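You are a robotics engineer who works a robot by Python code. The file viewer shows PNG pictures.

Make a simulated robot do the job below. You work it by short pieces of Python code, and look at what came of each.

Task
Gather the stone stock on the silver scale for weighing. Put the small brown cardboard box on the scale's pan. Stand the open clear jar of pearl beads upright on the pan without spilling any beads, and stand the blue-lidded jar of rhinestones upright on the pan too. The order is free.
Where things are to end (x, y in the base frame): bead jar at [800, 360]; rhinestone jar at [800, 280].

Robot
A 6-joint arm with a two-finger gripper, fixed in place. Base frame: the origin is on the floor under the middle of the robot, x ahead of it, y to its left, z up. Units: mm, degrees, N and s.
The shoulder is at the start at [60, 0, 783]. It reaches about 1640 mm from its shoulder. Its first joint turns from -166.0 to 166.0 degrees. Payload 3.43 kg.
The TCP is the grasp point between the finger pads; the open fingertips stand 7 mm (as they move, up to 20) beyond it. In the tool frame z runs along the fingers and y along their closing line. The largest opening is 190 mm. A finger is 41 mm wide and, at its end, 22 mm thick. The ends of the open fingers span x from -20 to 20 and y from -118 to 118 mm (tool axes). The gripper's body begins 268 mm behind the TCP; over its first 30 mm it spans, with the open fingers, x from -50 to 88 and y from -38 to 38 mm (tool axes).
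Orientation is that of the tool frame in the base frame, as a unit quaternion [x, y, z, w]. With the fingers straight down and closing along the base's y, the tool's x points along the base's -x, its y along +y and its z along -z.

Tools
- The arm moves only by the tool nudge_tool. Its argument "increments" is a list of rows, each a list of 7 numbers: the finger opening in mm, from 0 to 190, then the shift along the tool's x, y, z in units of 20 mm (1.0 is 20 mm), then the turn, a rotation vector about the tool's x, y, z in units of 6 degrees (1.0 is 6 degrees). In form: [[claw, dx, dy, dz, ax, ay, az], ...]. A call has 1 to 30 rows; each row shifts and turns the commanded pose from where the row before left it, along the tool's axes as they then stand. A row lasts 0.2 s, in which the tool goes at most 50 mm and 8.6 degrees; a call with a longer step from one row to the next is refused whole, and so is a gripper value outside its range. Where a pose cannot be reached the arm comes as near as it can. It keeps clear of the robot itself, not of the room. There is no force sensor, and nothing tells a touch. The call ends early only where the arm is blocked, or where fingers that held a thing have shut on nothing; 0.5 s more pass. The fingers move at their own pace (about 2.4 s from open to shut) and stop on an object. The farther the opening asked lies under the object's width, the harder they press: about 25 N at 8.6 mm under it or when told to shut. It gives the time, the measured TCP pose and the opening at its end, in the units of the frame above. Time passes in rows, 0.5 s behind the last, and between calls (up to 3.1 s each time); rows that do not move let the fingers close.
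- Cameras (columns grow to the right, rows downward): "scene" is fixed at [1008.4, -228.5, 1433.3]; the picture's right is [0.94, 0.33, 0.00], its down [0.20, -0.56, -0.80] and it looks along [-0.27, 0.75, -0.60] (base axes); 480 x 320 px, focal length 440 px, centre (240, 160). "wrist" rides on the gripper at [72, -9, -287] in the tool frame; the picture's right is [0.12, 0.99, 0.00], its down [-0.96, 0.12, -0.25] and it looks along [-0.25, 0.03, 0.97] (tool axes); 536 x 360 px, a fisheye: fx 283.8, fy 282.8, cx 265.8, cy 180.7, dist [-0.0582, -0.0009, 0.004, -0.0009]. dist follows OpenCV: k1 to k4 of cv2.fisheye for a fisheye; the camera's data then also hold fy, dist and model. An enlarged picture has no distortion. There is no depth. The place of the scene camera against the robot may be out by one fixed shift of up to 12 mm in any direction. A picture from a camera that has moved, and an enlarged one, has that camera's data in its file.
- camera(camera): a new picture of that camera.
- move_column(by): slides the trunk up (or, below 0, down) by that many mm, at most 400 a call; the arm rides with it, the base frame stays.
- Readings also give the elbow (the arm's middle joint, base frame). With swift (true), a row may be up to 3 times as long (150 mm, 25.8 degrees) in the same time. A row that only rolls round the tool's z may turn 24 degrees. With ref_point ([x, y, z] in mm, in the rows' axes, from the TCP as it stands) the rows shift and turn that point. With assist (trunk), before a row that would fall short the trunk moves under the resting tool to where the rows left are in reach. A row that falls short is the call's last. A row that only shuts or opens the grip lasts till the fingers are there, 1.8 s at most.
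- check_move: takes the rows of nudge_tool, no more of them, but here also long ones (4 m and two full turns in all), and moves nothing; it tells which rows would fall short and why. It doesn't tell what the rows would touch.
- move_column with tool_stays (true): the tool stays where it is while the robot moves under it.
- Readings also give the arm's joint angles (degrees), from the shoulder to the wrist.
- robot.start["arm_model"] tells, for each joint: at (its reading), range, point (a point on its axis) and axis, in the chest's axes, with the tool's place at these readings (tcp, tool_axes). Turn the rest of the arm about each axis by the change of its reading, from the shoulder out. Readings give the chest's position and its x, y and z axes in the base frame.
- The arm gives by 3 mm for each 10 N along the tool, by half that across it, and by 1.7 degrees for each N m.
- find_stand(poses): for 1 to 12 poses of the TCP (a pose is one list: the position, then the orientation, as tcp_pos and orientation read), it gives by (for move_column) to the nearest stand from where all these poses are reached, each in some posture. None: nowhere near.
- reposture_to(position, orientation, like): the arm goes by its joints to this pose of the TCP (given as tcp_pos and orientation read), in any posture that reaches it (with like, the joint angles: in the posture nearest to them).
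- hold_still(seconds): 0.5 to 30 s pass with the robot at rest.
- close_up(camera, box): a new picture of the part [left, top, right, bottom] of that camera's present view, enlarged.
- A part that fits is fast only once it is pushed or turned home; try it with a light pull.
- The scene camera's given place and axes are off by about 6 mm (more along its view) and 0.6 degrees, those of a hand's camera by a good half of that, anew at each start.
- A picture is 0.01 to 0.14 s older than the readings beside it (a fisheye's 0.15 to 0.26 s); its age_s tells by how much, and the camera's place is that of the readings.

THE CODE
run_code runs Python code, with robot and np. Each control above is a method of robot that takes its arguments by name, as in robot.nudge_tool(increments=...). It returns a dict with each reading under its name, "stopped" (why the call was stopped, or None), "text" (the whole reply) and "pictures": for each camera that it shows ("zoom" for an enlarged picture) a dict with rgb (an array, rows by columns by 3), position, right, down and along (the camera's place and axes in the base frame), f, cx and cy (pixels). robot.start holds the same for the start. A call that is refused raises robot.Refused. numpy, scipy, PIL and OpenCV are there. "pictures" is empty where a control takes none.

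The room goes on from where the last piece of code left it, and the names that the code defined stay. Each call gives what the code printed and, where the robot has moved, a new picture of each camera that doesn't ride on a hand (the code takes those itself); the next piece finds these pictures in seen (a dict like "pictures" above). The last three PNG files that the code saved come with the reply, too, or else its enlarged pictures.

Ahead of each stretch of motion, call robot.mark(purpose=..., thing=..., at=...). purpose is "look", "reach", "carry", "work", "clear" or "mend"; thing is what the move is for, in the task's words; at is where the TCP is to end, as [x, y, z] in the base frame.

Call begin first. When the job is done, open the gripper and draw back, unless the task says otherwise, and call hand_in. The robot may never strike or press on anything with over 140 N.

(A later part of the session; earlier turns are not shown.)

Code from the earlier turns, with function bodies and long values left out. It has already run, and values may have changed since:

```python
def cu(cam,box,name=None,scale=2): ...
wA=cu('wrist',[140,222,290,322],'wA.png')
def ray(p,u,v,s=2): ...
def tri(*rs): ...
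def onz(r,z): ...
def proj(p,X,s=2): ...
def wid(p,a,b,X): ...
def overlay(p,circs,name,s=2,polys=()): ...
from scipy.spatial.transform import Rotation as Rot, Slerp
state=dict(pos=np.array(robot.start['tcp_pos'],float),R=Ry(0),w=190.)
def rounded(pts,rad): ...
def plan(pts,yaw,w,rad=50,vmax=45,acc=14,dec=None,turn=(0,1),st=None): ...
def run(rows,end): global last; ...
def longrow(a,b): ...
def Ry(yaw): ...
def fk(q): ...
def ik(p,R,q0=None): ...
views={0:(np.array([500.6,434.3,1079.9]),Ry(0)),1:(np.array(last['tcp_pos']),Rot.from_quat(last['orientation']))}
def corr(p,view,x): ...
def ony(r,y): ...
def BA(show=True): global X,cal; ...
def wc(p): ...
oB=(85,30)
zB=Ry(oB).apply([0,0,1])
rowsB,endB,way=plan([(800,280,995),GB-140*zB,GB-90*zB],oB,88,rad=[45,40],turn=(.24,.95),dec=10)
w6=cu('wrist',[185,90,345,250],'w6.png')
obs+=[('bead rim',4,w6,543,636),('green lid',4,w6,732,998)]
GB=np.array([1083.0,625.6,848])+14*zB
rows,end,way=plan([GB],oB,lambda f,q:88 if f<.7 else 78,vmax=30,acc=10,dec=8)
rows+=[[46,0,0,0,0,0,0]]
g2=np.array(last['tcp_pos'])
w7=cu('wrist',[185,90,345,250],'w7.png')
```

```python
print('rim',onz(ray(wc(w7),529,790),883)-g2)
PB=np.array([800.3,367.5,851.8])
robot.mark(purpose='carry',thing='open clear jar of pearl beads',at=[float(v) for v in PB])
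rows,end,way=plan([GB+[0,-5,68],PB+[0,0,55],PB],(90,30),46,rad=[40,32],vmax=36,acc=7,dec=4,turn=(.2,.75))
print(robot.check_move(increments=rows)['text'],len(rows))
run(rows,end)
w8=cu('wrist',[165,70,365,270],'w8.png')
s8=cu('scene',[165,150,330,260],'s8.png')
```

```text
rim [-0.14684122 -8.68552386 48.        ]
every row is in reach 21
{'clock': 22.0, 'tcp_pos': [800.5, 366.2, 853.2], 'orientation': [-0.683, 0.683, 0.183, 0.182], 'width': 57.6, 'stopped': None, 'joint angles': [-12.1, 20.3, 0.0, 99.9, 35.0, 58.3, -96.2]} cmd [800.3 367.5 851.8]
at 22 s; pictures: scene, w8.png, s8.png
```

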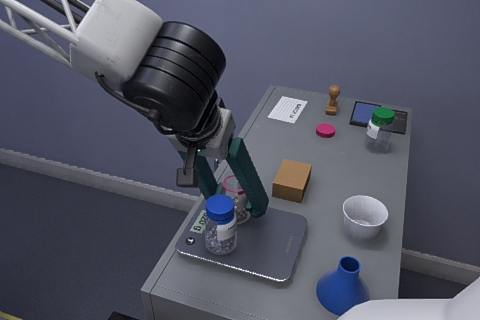

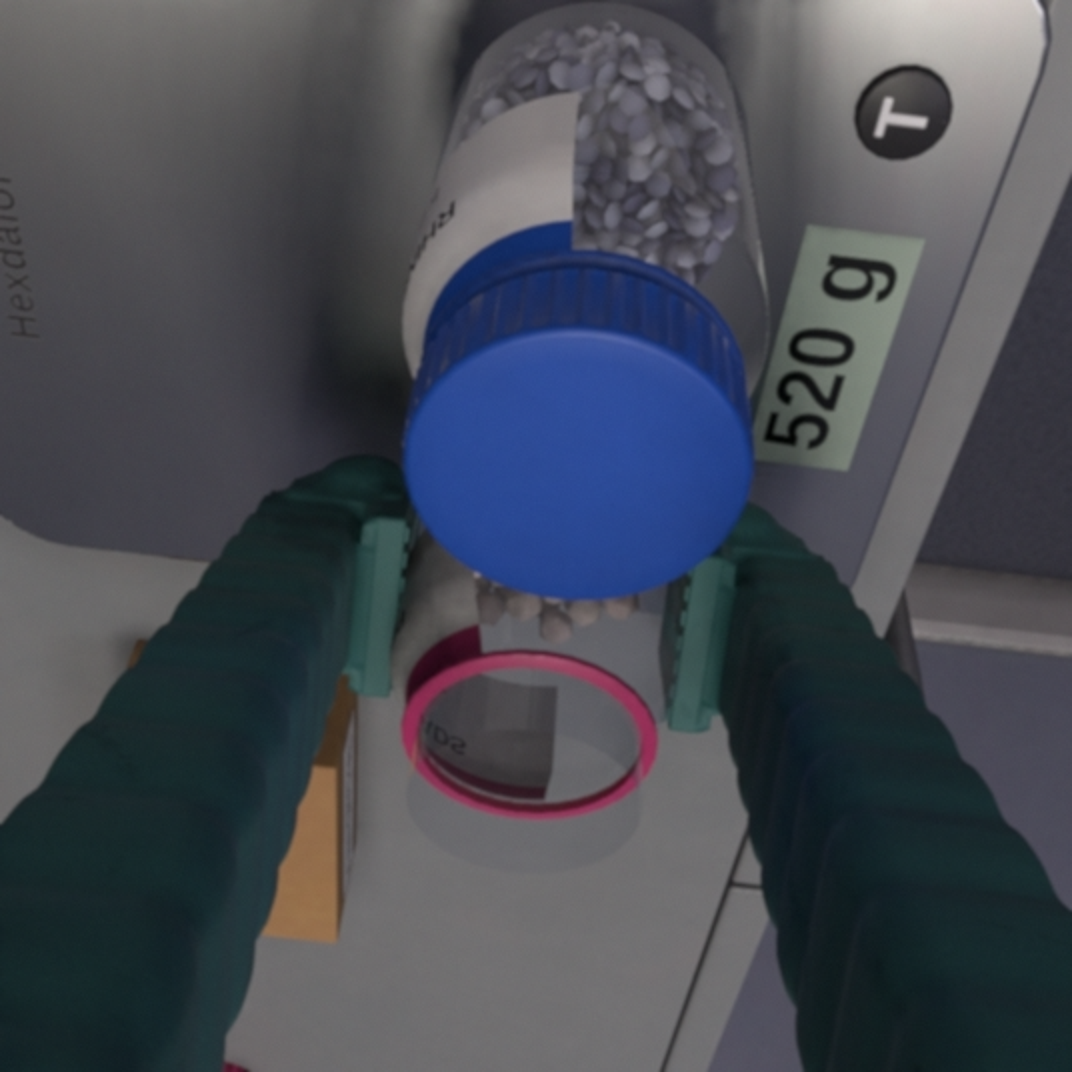

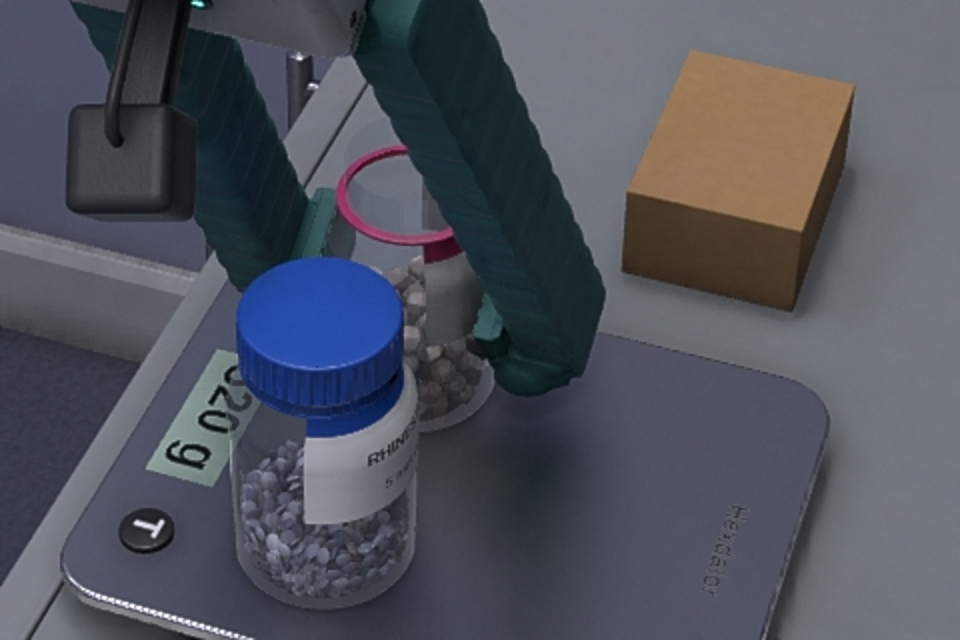

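```python
print('rim',onz(ray(wc(w8),530,735),899.7),'lid',onz(ray(wc(w8),579,465),916.7))
sc8=corr(s8,'s',cal)
print('lid tri',tri(ray(wc(w8),579,465),ray(sc8,320,314)))
GX=np.array([880,500.3,825.])
rowsX,endX,way=plan([PB+[0,0,135],GX+[0,0,135],GX+[0,0,55]],0,lambda f,q:92 if f<.3 else 116,rad=[35,45],turn=(.28,.93),dec=10)
print(way.round(1))
print(robot.check_move(increments=rowsX)['text'])
for uv in [(330,243),(710,280),(750,325),(708,755),(670,784),(320,749),(276,710),(289,280)]:
    print(uv,np.round(onz(ray(corr(wA,0,cal),*uv),817.3),1))
```

```text
rim [799.6870724  359.48515486 899.7       ] lid [799.19266572 279.59647671 916.7       ]
lid tri (array([799.30448234, 280.57939852, 916.03561426]), [array([0.2, 0.3, 0.2]), array([-0.2, -0.3, -0.2])])
[[800.3 367.5 858.9  87.8  92. ]
 [800.3 367.5 878.9  87.8  92. ]
 [800.3 367.5 911.7  87.8  92. ]
 [800.3 367.5 950.6  86.6  92. ]
 [801.9 370.1 968.8  79.3 116. ]
 [808.9 381.7 980.6  71.9 116. ]
 [818.4 397.6 980.7  64.6 116. ]
 [827.8 413.4 977.5  57.2 116. ]
 [837.3 429.2 974.4  49.8 116. ]
 [846.8 444.9 971.2  42.5 116. ]
 [856.2 460.7 968.   35.1 116. ]
 [865.5 476.1 963.   27.8 116. ]
 [873.4 489.3 952.6  20.4 116. ]
 [878.3 497.5 936.8  13.1 116. ]
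 [880.  500.2 918.5   5.7 116. ]
 [880.  500.3 899.5  -0.  116. ]
 [880.  500.3 885.2  -0.  116. ]
 [880.  500.3 880.   -0.  116. ]]
every row is in reach
(330, 243) [721.5 251.4 817.3]
(710, 280) [719.7 387.6 817.3]
(750, 325) [735.8 403.6 817.3]
(708, 755) [922.6 404.7 817.3]
(670, 784) [937.9 391.1 817.3]
(320, 749) [938.1 254.2 817.3]
(276, 710) [922.1 236.8 817.3]
(289, 280) [737.8 237.2 817.3]
at 22 s; pictures: scene
```

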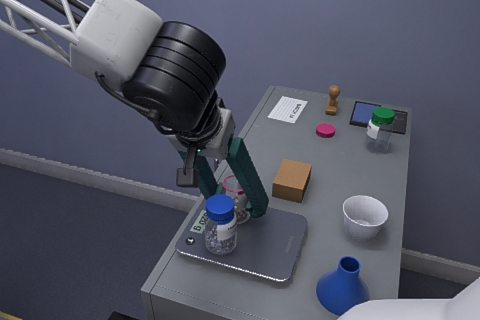

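```python
robot.mark(purpose='clear',thing='open clear jar of pearl beads',at=[float(v) for v in PB])
run([[92,0,0,0,0,0,0]],dict(pos=state['pos'],w=92))
assert last['width']>85
w9=cu('wrist',[165,70,365,270],'w9.png',1)
robot.mark(purpose='reach',thing='small brown cardboard box',at=[float(v) for v in GX])
rowsX,endX,way=plan([PB+[0,0,135],GX+[0,0,135],GX],0,lambda f,q:92 if f<.26 else (116 if f<.95 else 108),rad=[35,45],turn=(.245,.79),dec=8)
run(rowsX,endX)
w10=cu('wrist',[175,80,355,260],'w10.png')
s10=cu('scene',[180,140,345,250],'s10.png')
```

```text
{'clock': 23.2, 'tcp_pos': [800.0, 366.9, 851.2], 'orientation': [0.683, -0.683, -0.184, -0.181], 'width': 91.9, 'stopped': None, 'joint angles': [-12.1, 20.4, 0.0, 100.0, 35.1, 58.2, -96.3]} cmd [800.3 367.5 851.8]
{'clock': 27.9, 'tcp_pos': [880.5, 502.8, 845.6], 'orientation': [-0.001, 0.999, 0.043, 0.003], 'width': 111.6, 'stopped': None, 'joint angles': [-29.8, 34.0, 0.0, 70.6, 4.3, 72.6, 28.5]} cmd [880.  500.3 825. ]
at 28 s; pictures: scene, w9.png, w10.png, s10.png
```

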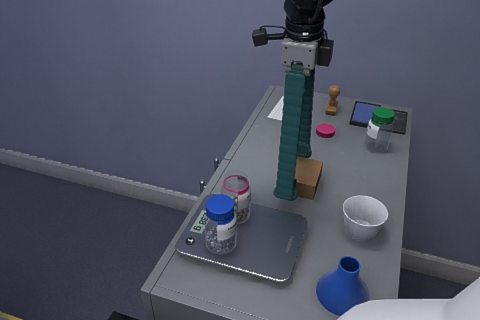

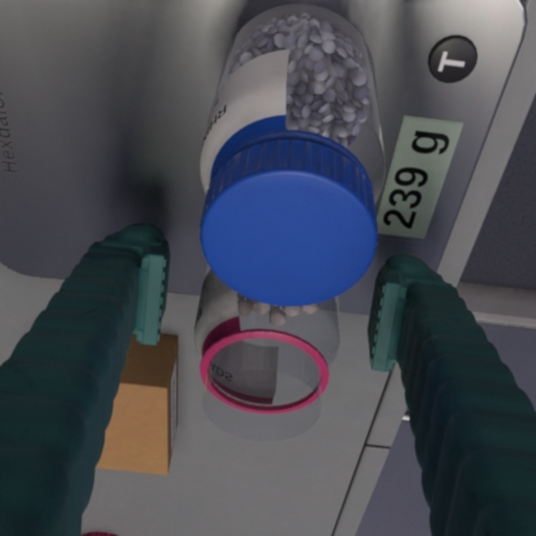

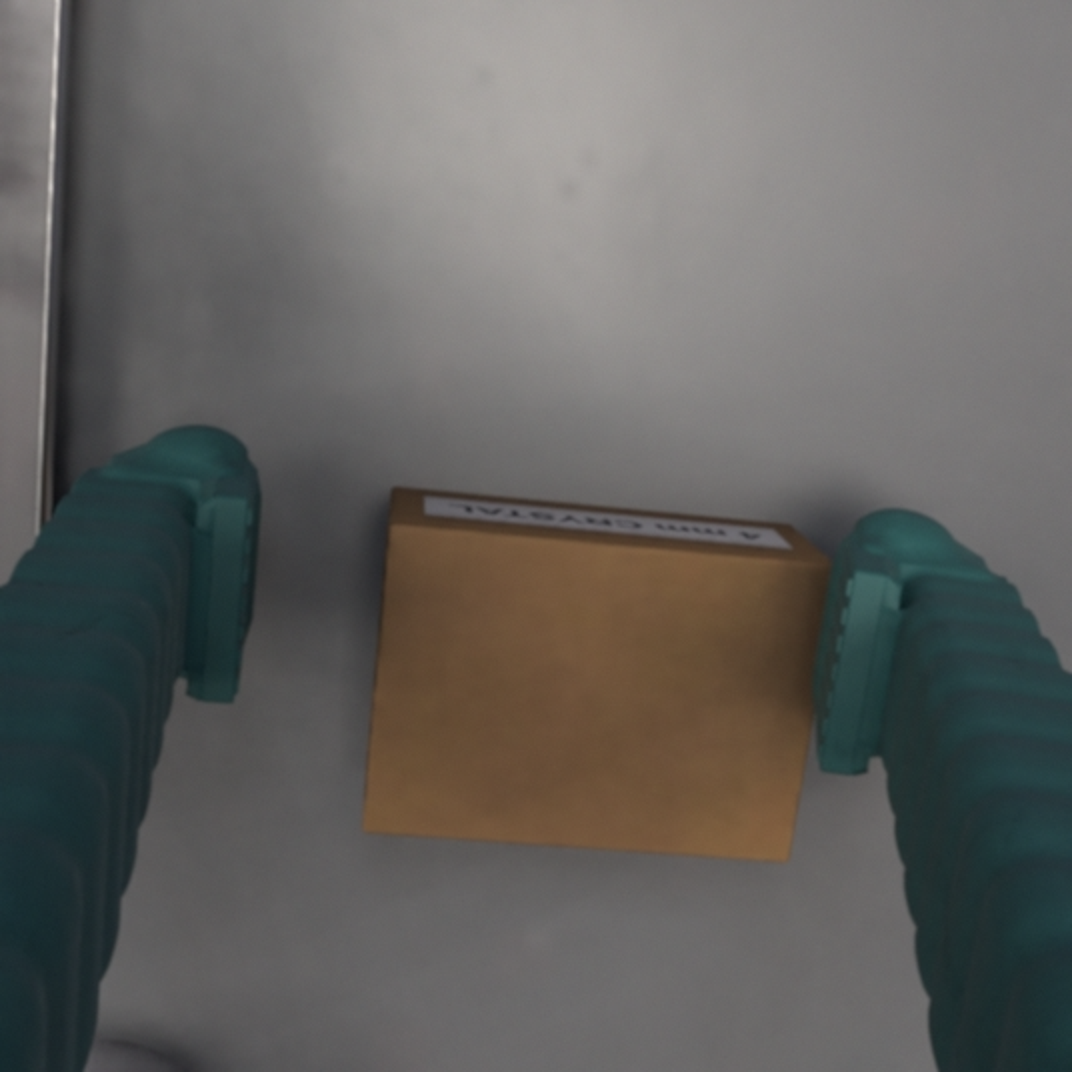

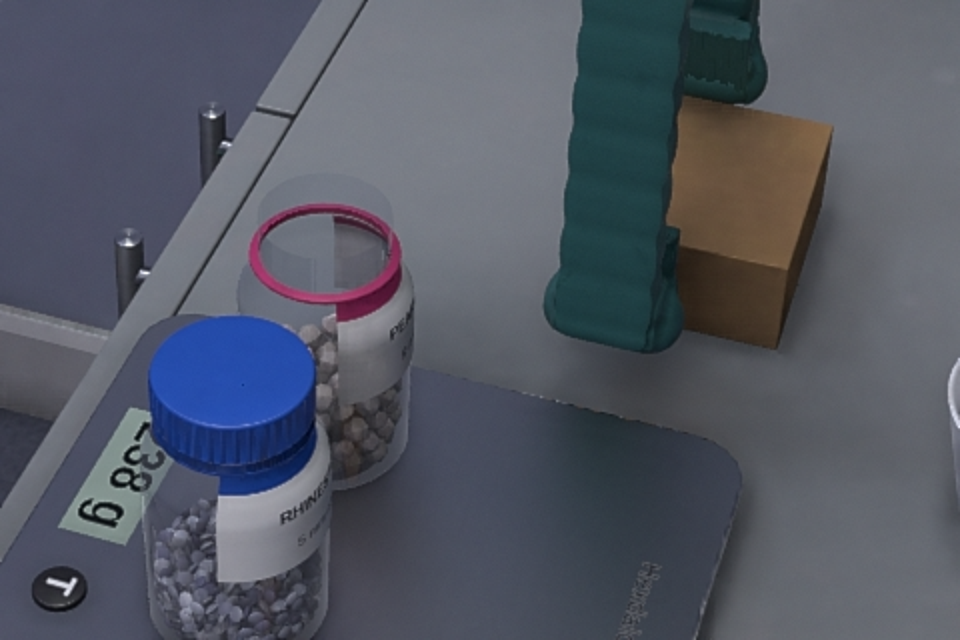

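```python
print(last['text'])
print(way.round(1))
c=wc(w10); s=corr(s10,'s',cal)
for n,uv in [('-x-y',(391,523)),('-x+y',(832,560)),('+x+y',(789,862)),('+x-y',(363,831))]:
    print(n,onz(ray(c,*uv),839).round(1))
print('bot',onz(ray(c,393,487),800.5).round(1),onz(ray(c,790,524),800.5).round(1))
print(tri(ray(c,789,862),ray(s,833,125)),tri(ray(c,363,831),ray(s,785,269)))
print(onz(ray(s,778,347),800.5))
s11=cu('scene',[255,135,355,205],'s11.png')
```

```text
clock: 27.9
tcp_pos: [880.5, 502.8, 845.6]
orientation: [-0.001, 0.999, 0.043, 0.003]
width: 111.6
joint angles: [-29.8, 34.0, 0.0, 70.6, 4.3, 72.6, 28.5]
elbow: [436.5, 219.1, 1343.9]
joints allow a turn about the tool's z of: [140.0, -200.0]
trunk travel left (down, up): [-158.0, 82.0]
chest position: [-0.4, -0.0, 783.4]
chest axes: [[1.0, 0.0008, 0.0011], [-0.0008, 1.0, 0.0004], [-0.0011, -0.0004, 1.0]]
[[800.3 367.5 859.3  87.8  92. ]
 [800.3 367.5 880.3  87.8  92. ]
 [800.3 367.5 914.8  87.8  92. ]
 [800.3 367.5 953.2  86.1  92. ]
 [802.5 371.1 971.2  78.6 116. ]
 [810.1 383.9 981.2  71.  116. ]
 [819.7 399.7 980.3  63.5 116. ]
 [829.1 415.5 977.1  56.  116. ]
 [838.5 431.2 973.9  48.4 116. ]
 [848.  446.9 970.8  40.9 116. ]
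 [857.4 462.7 967.6  33.3 116. ]
 [866.5 477.9 962.1  25.8 116. ]
 [874.1 490.5 951.   18.3 116. ]
 [878.6 498.  934.7  10.7 116. ]
 [880.  500.3 916.4   3.2 116. ]
 [880.  500.3 889.   -0.  116. ]
 [880.  500.3 861.4  -0.  116. ]
 [880.  500.3 841.5  -0.  108. ]
 [880.  500.3 829.4  -0.  108. ]
 [880.  500.3 825.   -0.  108. ]]
-x-y [869.3 474.6 839. ]
-x+y [867.9 562.5 839. ]
+x+y [933.5 564.5 839. ]
+x-y [934. 475. 839.]
bot [869.8 474.5 800.5] [868.9 563.4 800.5]
(array([933.10900972, 564.26556211, 839.81749078]), [array([-0., -0., -0.]), array([0., 0., 0.])]) (array([933.30247307, 474.8499284 , 839.71244019]), [array([-0.3, -0.2, -0.1]), array([0.3, 0.2, 0.1])])
[934.44230998 477.18864379 800.5       ]
at 28 s; pictures: s11.png
```

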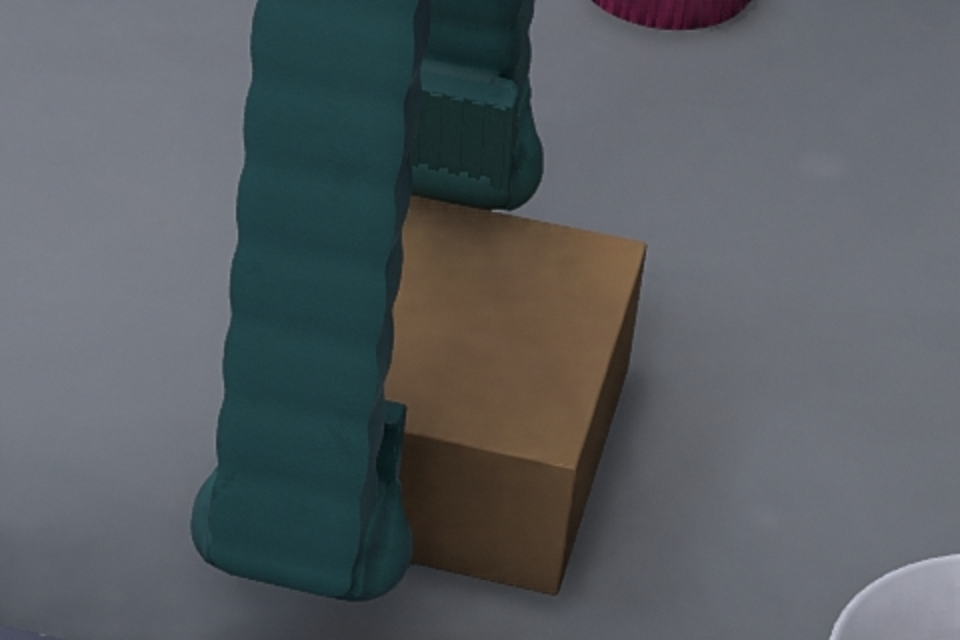

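```python
robot.mark(purpose='mend',thing='small brown cardboard box',at=[901,519,872])
rows,end,way=plan([(880,500.3,876),(901,519,872)],1,lambda f,q:108 if f<.35 else 118,rad=12,vmax=25,acc=8)
run(rows,end)
w12=cu('wrist',[175,80,355,260],'w12.png')
s12=cu('scene',[255,135,355,205],'s12.png')
```

```text
{'clock': 29.8, 'tcp_pos': [900.3, 518.6, 873.8], 'orientation': [-0.009, 1.0, -0.002, -0.002], 'width': 118.6, 'stopped': None, 'joint angles': [-31.6, 38.1, 0.0, 59.7, 0.0, 82.4, 30.6]} cmd [901. 519. 872.]
at 30 s; pictures: scene, w12.png, s12.png
```

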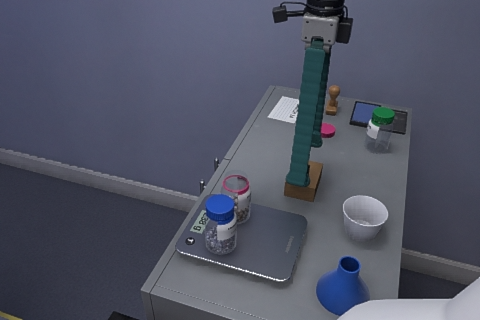

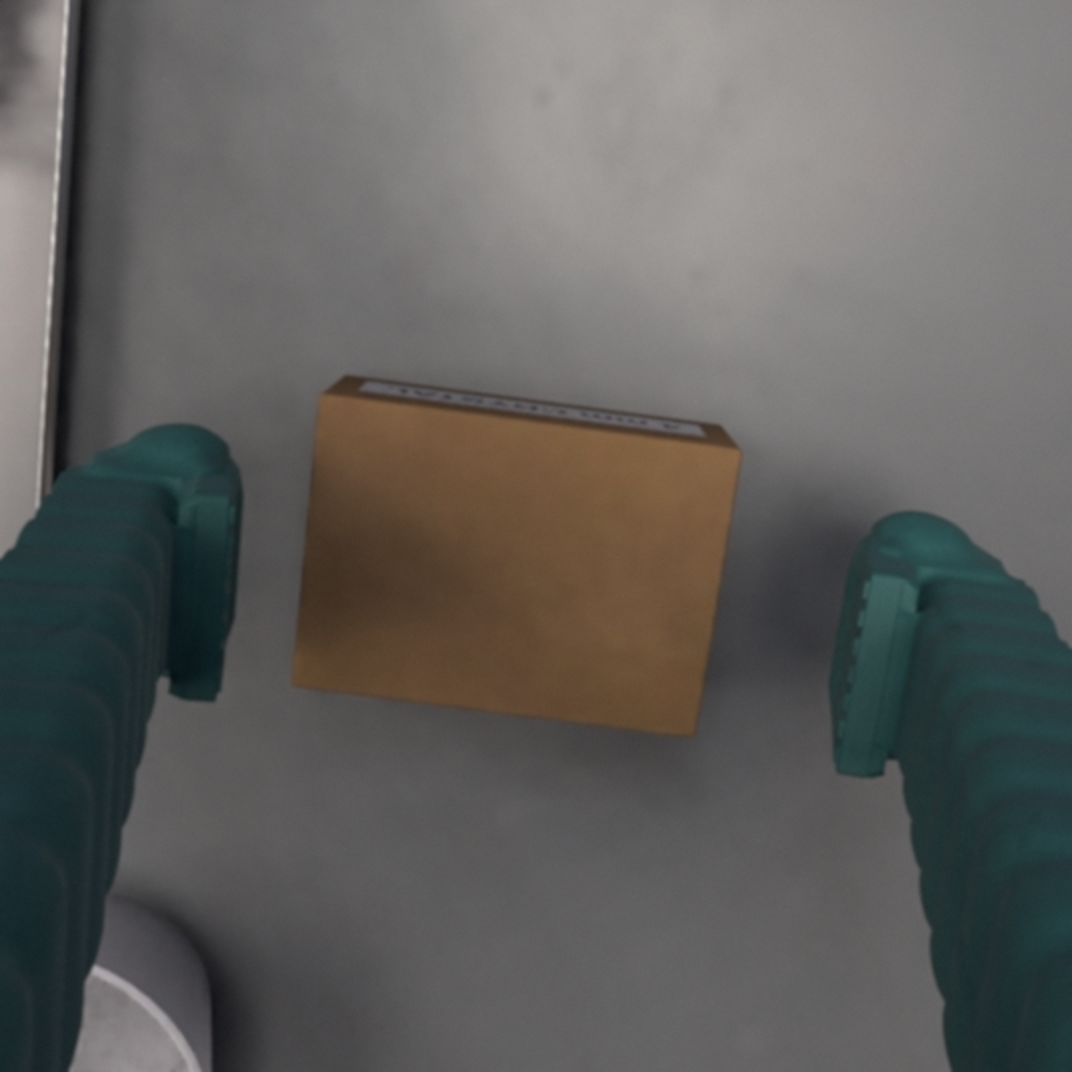

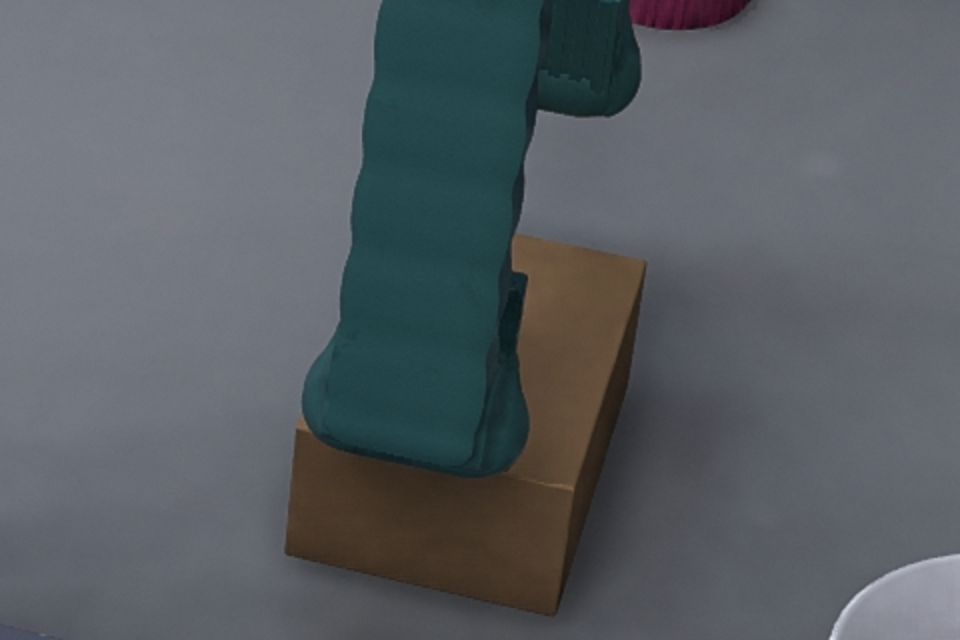

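```python
c=wc(w12)
Q=np.array([onz(ray(c,*uv),839) for uv in [(321,394),(741,449),(695,737),(293,686)]])
ctr=Q.mean(0); e=(Q[1]-Q[0])+(Q[2]-Q[3]); yawX=float(np.degrees(np.arctan2(-e[0],e[1])))
print(Q.round(1),ctr,yawX)
assert np.linalg.norm(ctr[:2]-[901,519])<10 and abs(yawX)<4
GX=np.array([ctr[0],ctr[1],825.])
robot.mark(purpose='reach',thing='small brown cardboard box',at=[float(v) for v in GX.round(1)])
rows,end,way=plan([GX+[0,0,30],GX],yawX,118,rad=12,vmax=25,acc=8,turn=(0,.6))
rows+=[[81,0,0,0,0,0,0]]; end['w']=81
run(rows,end)
g3=np.array(last['tcp_pos'])
w13=cu('wrist',[175,80,355,260],'w13.png')
s13=cu('scene',[255,135,355,205],'s13.png')
```

```text
[[871.2 467.4 839. ]
 [870.5 556.  839. ]
 [934.9 556.8 839. ]
 [935.4 467.8 839. ]] [903.01456586 512.01582835 839.        ] 0.3954702594408361
{'clock': 32.2, 'tcp_pos': [903.0, 510.3, 826.6], 'orientation': [-0.004, 1.0, -0.001, 0.001], 'width': 91.8, 'stopped': None, 'joint angles': [-31.3, 38.3, 0.0, 64.6, -0.1, 77.1, 30.8]} cmd [903. 512. 825.]
at 32 s; pictures: scene, w13.png, s13.png
```

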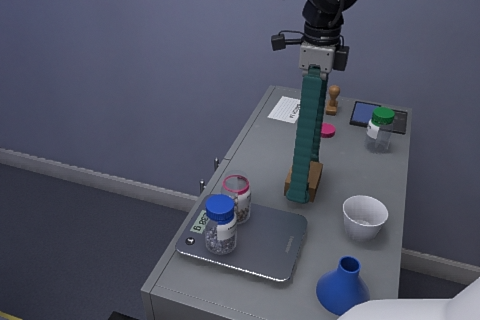

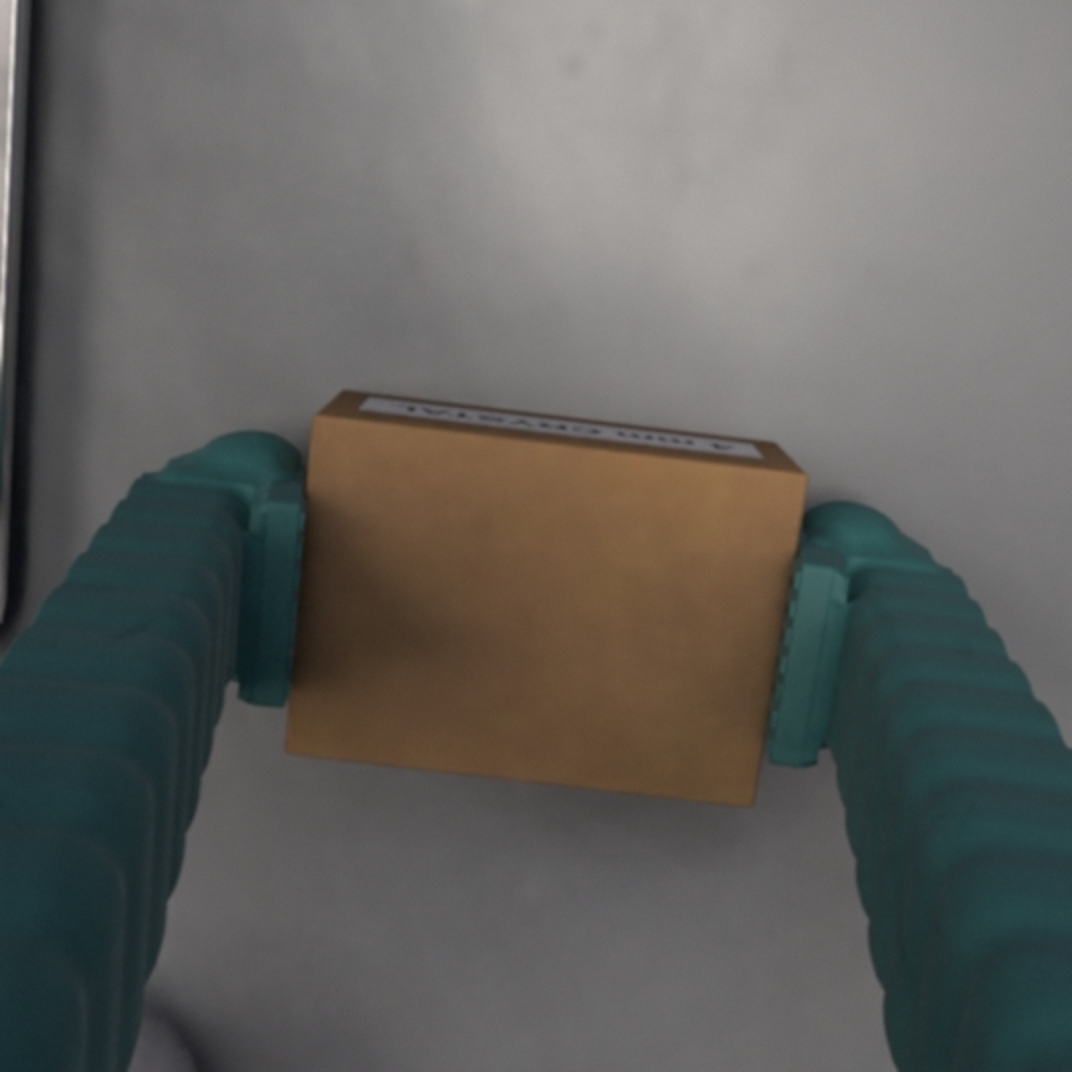

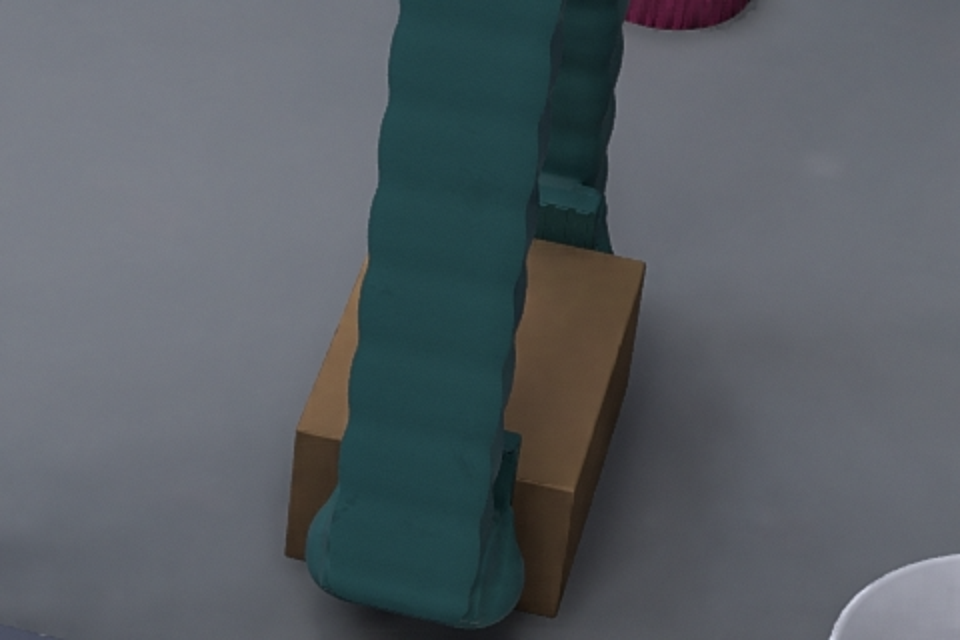

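```python
PX=np.array([883.5,321,841.8])
robot.mark(purpose='carry',thing='small brown cardboard box',at=[float(v) for v in PX])
rows,end,way=plan([GX+[0,0,55],PX+[0,0,40],PX],0,81,rad=[30,26],vmax=36,acc=9,dec=5)
run(rows,end)
w14=cu('wrist',[145,20,385,260],'w14.png')
s14=cu('scene',[160,165,340,285],'s14.png')
```

```text
{'clock': 35.4, 'tcp_pos': [882.4, 318.5, 843.9], 'orientation': [0.0, 1.0, -0.001, 0.001], 'width': 91.8, 'stopped': None, 'joint angles': [-21.2, 28.7, 0.0, 80.3, -0.1, 71.0, 21.3]} cmd [883.5 321.  841.8]
at 35 s; pictures: scene, w14.png, s14.png
```

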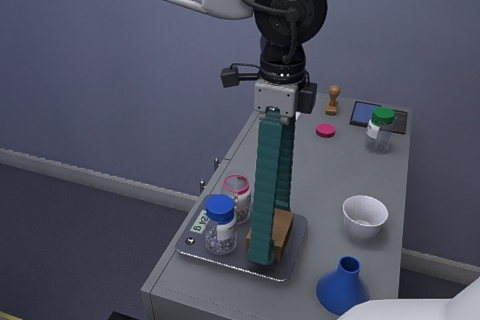

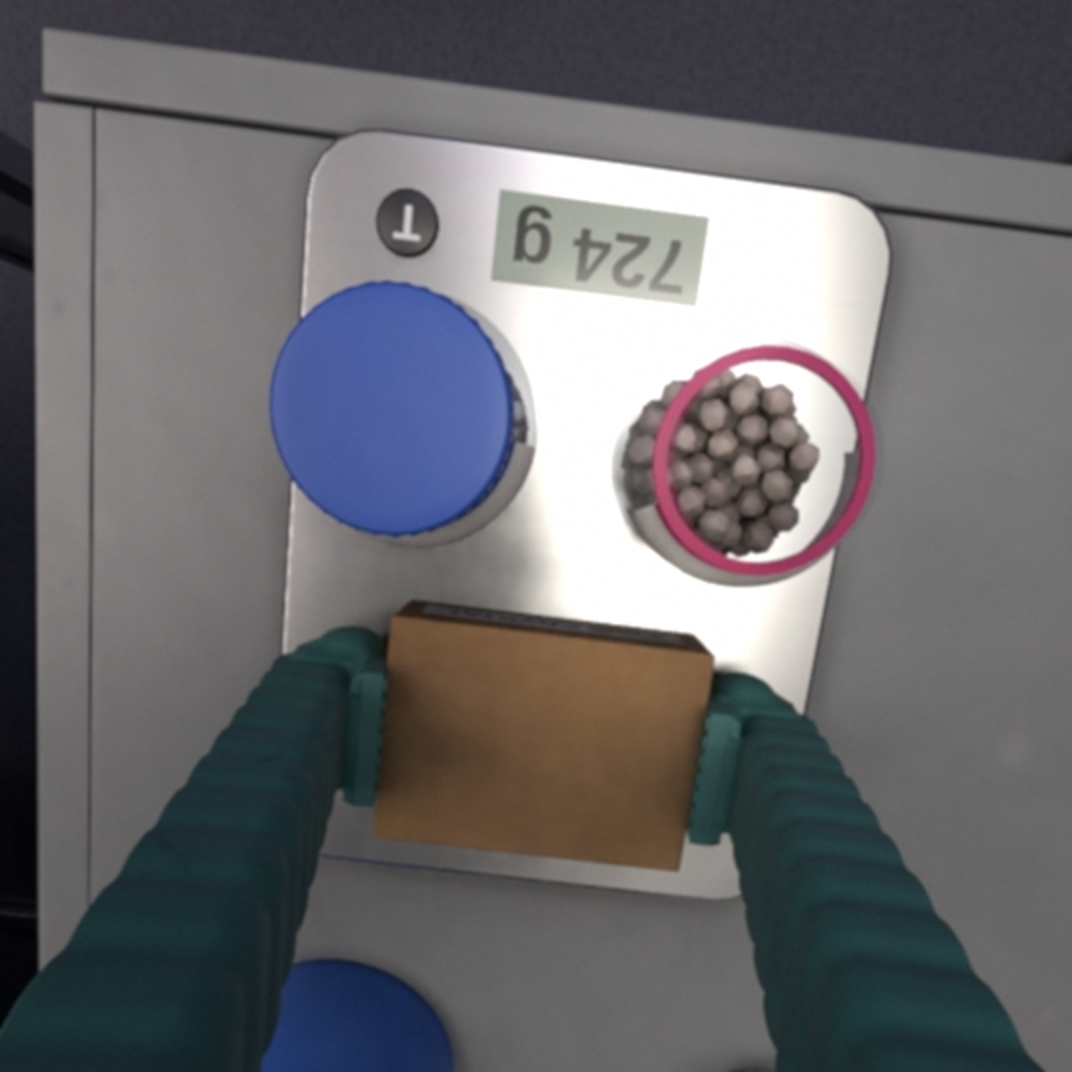

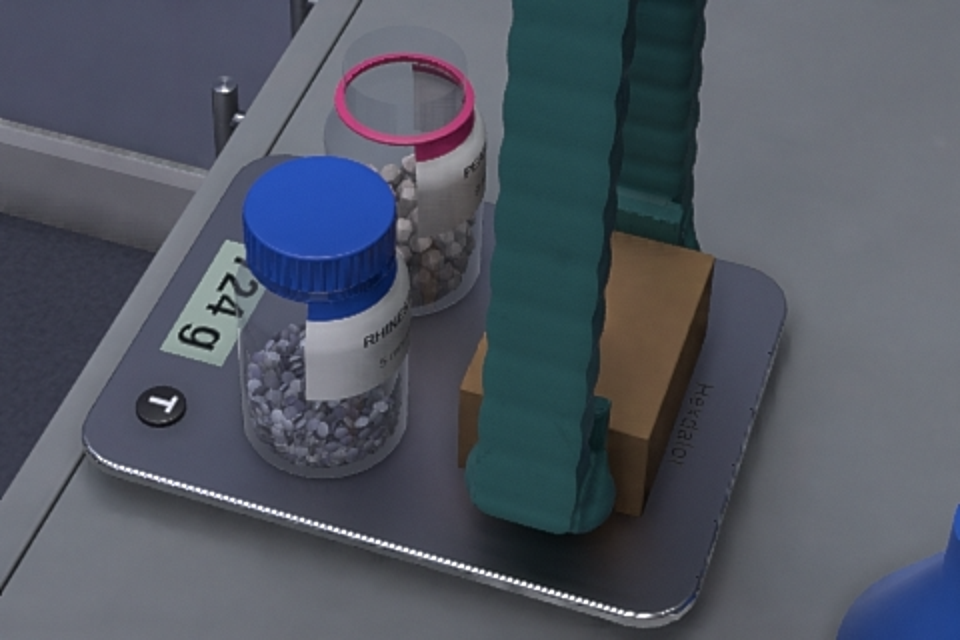

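```python
robot.mark(purpose='clear',thing='small brown cardboard box',at=[883.5,321,1030])
rows,end,way=plan([(883.5,321,1030)],0,125,vmax=45,acc=12)
run([[125,0,0,0,0,0,0]]+rows,end)
w15=cu('wrist',[185,55,345,215],'w15.png')
s15=cu('scene',[160,165,340,285],'s15.png')
s16=cu('scene',[110,70,480,320],'s16.png')
```

```text
{'clock': 38.3, 'tcp_pos': [881.5, 320.9, 1028.1], 'orientation': [0.0, 1.0, -0.001, 0.001], 'width': 124.9, 'stopped': None, 'joint angles': [-21.3, 27.6, 0.0, 61.4, -0.1, 90.9, 21.3]} cmd [ 883.5  321.  1030. ]
at 38 s; pictures: scene, w15.png, s15.png, s16.png
```

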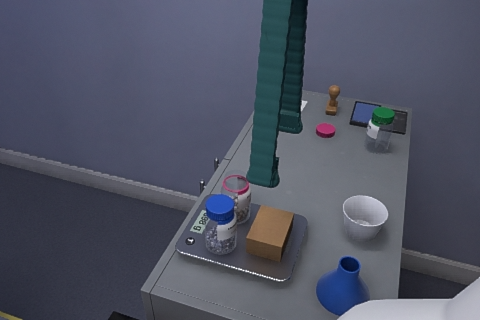

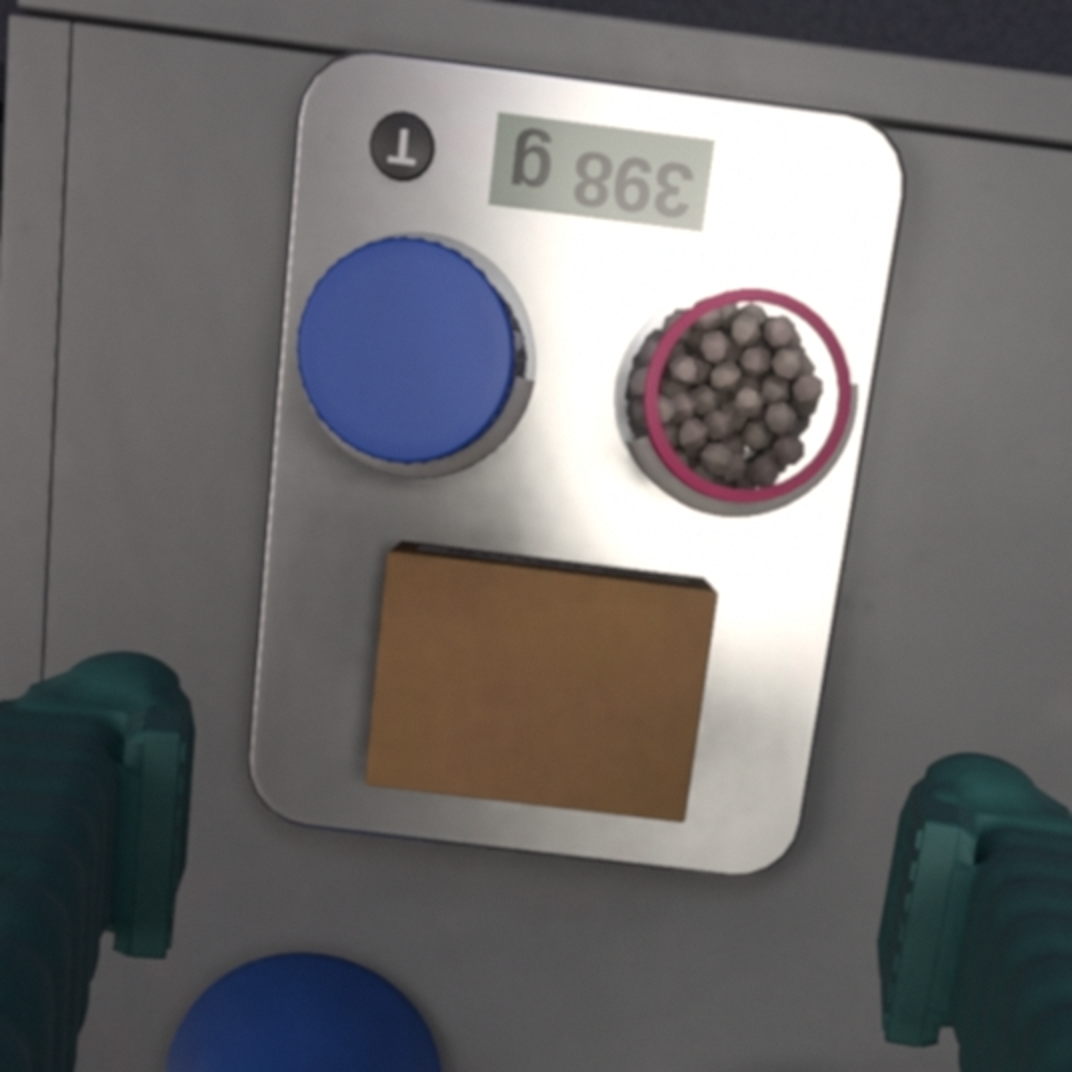

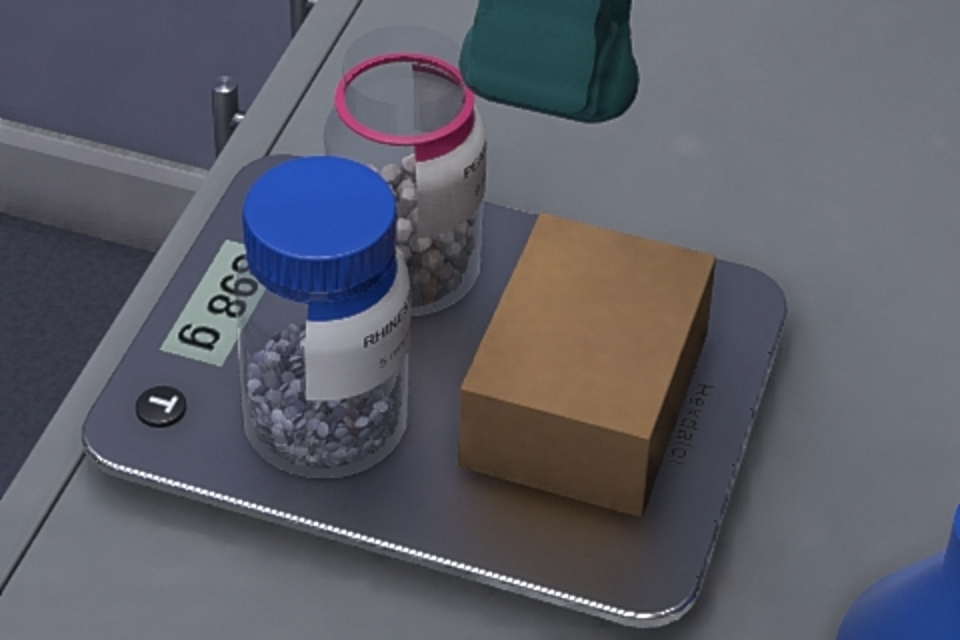

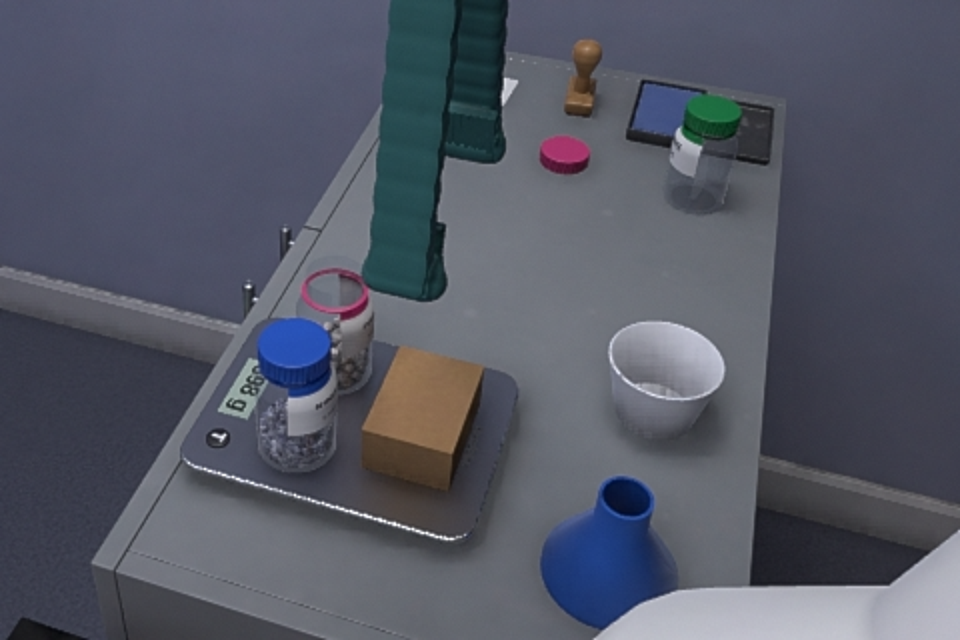

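```python
c=wc(w15); s=corr(s15,'s',cal)
print('rhinestone',tri(ray(c,406,350),ray(s,319,207)))
print('bead',tri(ray(c,749,396),ray(s,405,99)))
print('box',np.mean([onz(ray(c,*uv),855.7) for uv in [(387,550),(717,591),(685,822),(366,785)]],0))
```

```text
rhinestone (array([799.0994675 , 279.98744457, 917.31196751]), [array([ 0.4,  0.1, -0. ]), array([-0.4, -0.1,  0. ])])
bead (array([799.48505859, 360.45958494, 898.61536694]), [array([0.4, 0.2, 0. ]), array([-0.4, -0.2, -0. ])])
box [881.62576306 319.48477132 855.7       ]
at 38 s; pictures: none, as the robot has not moved
```

Request:
hand_in()

```text
Handed in.
```

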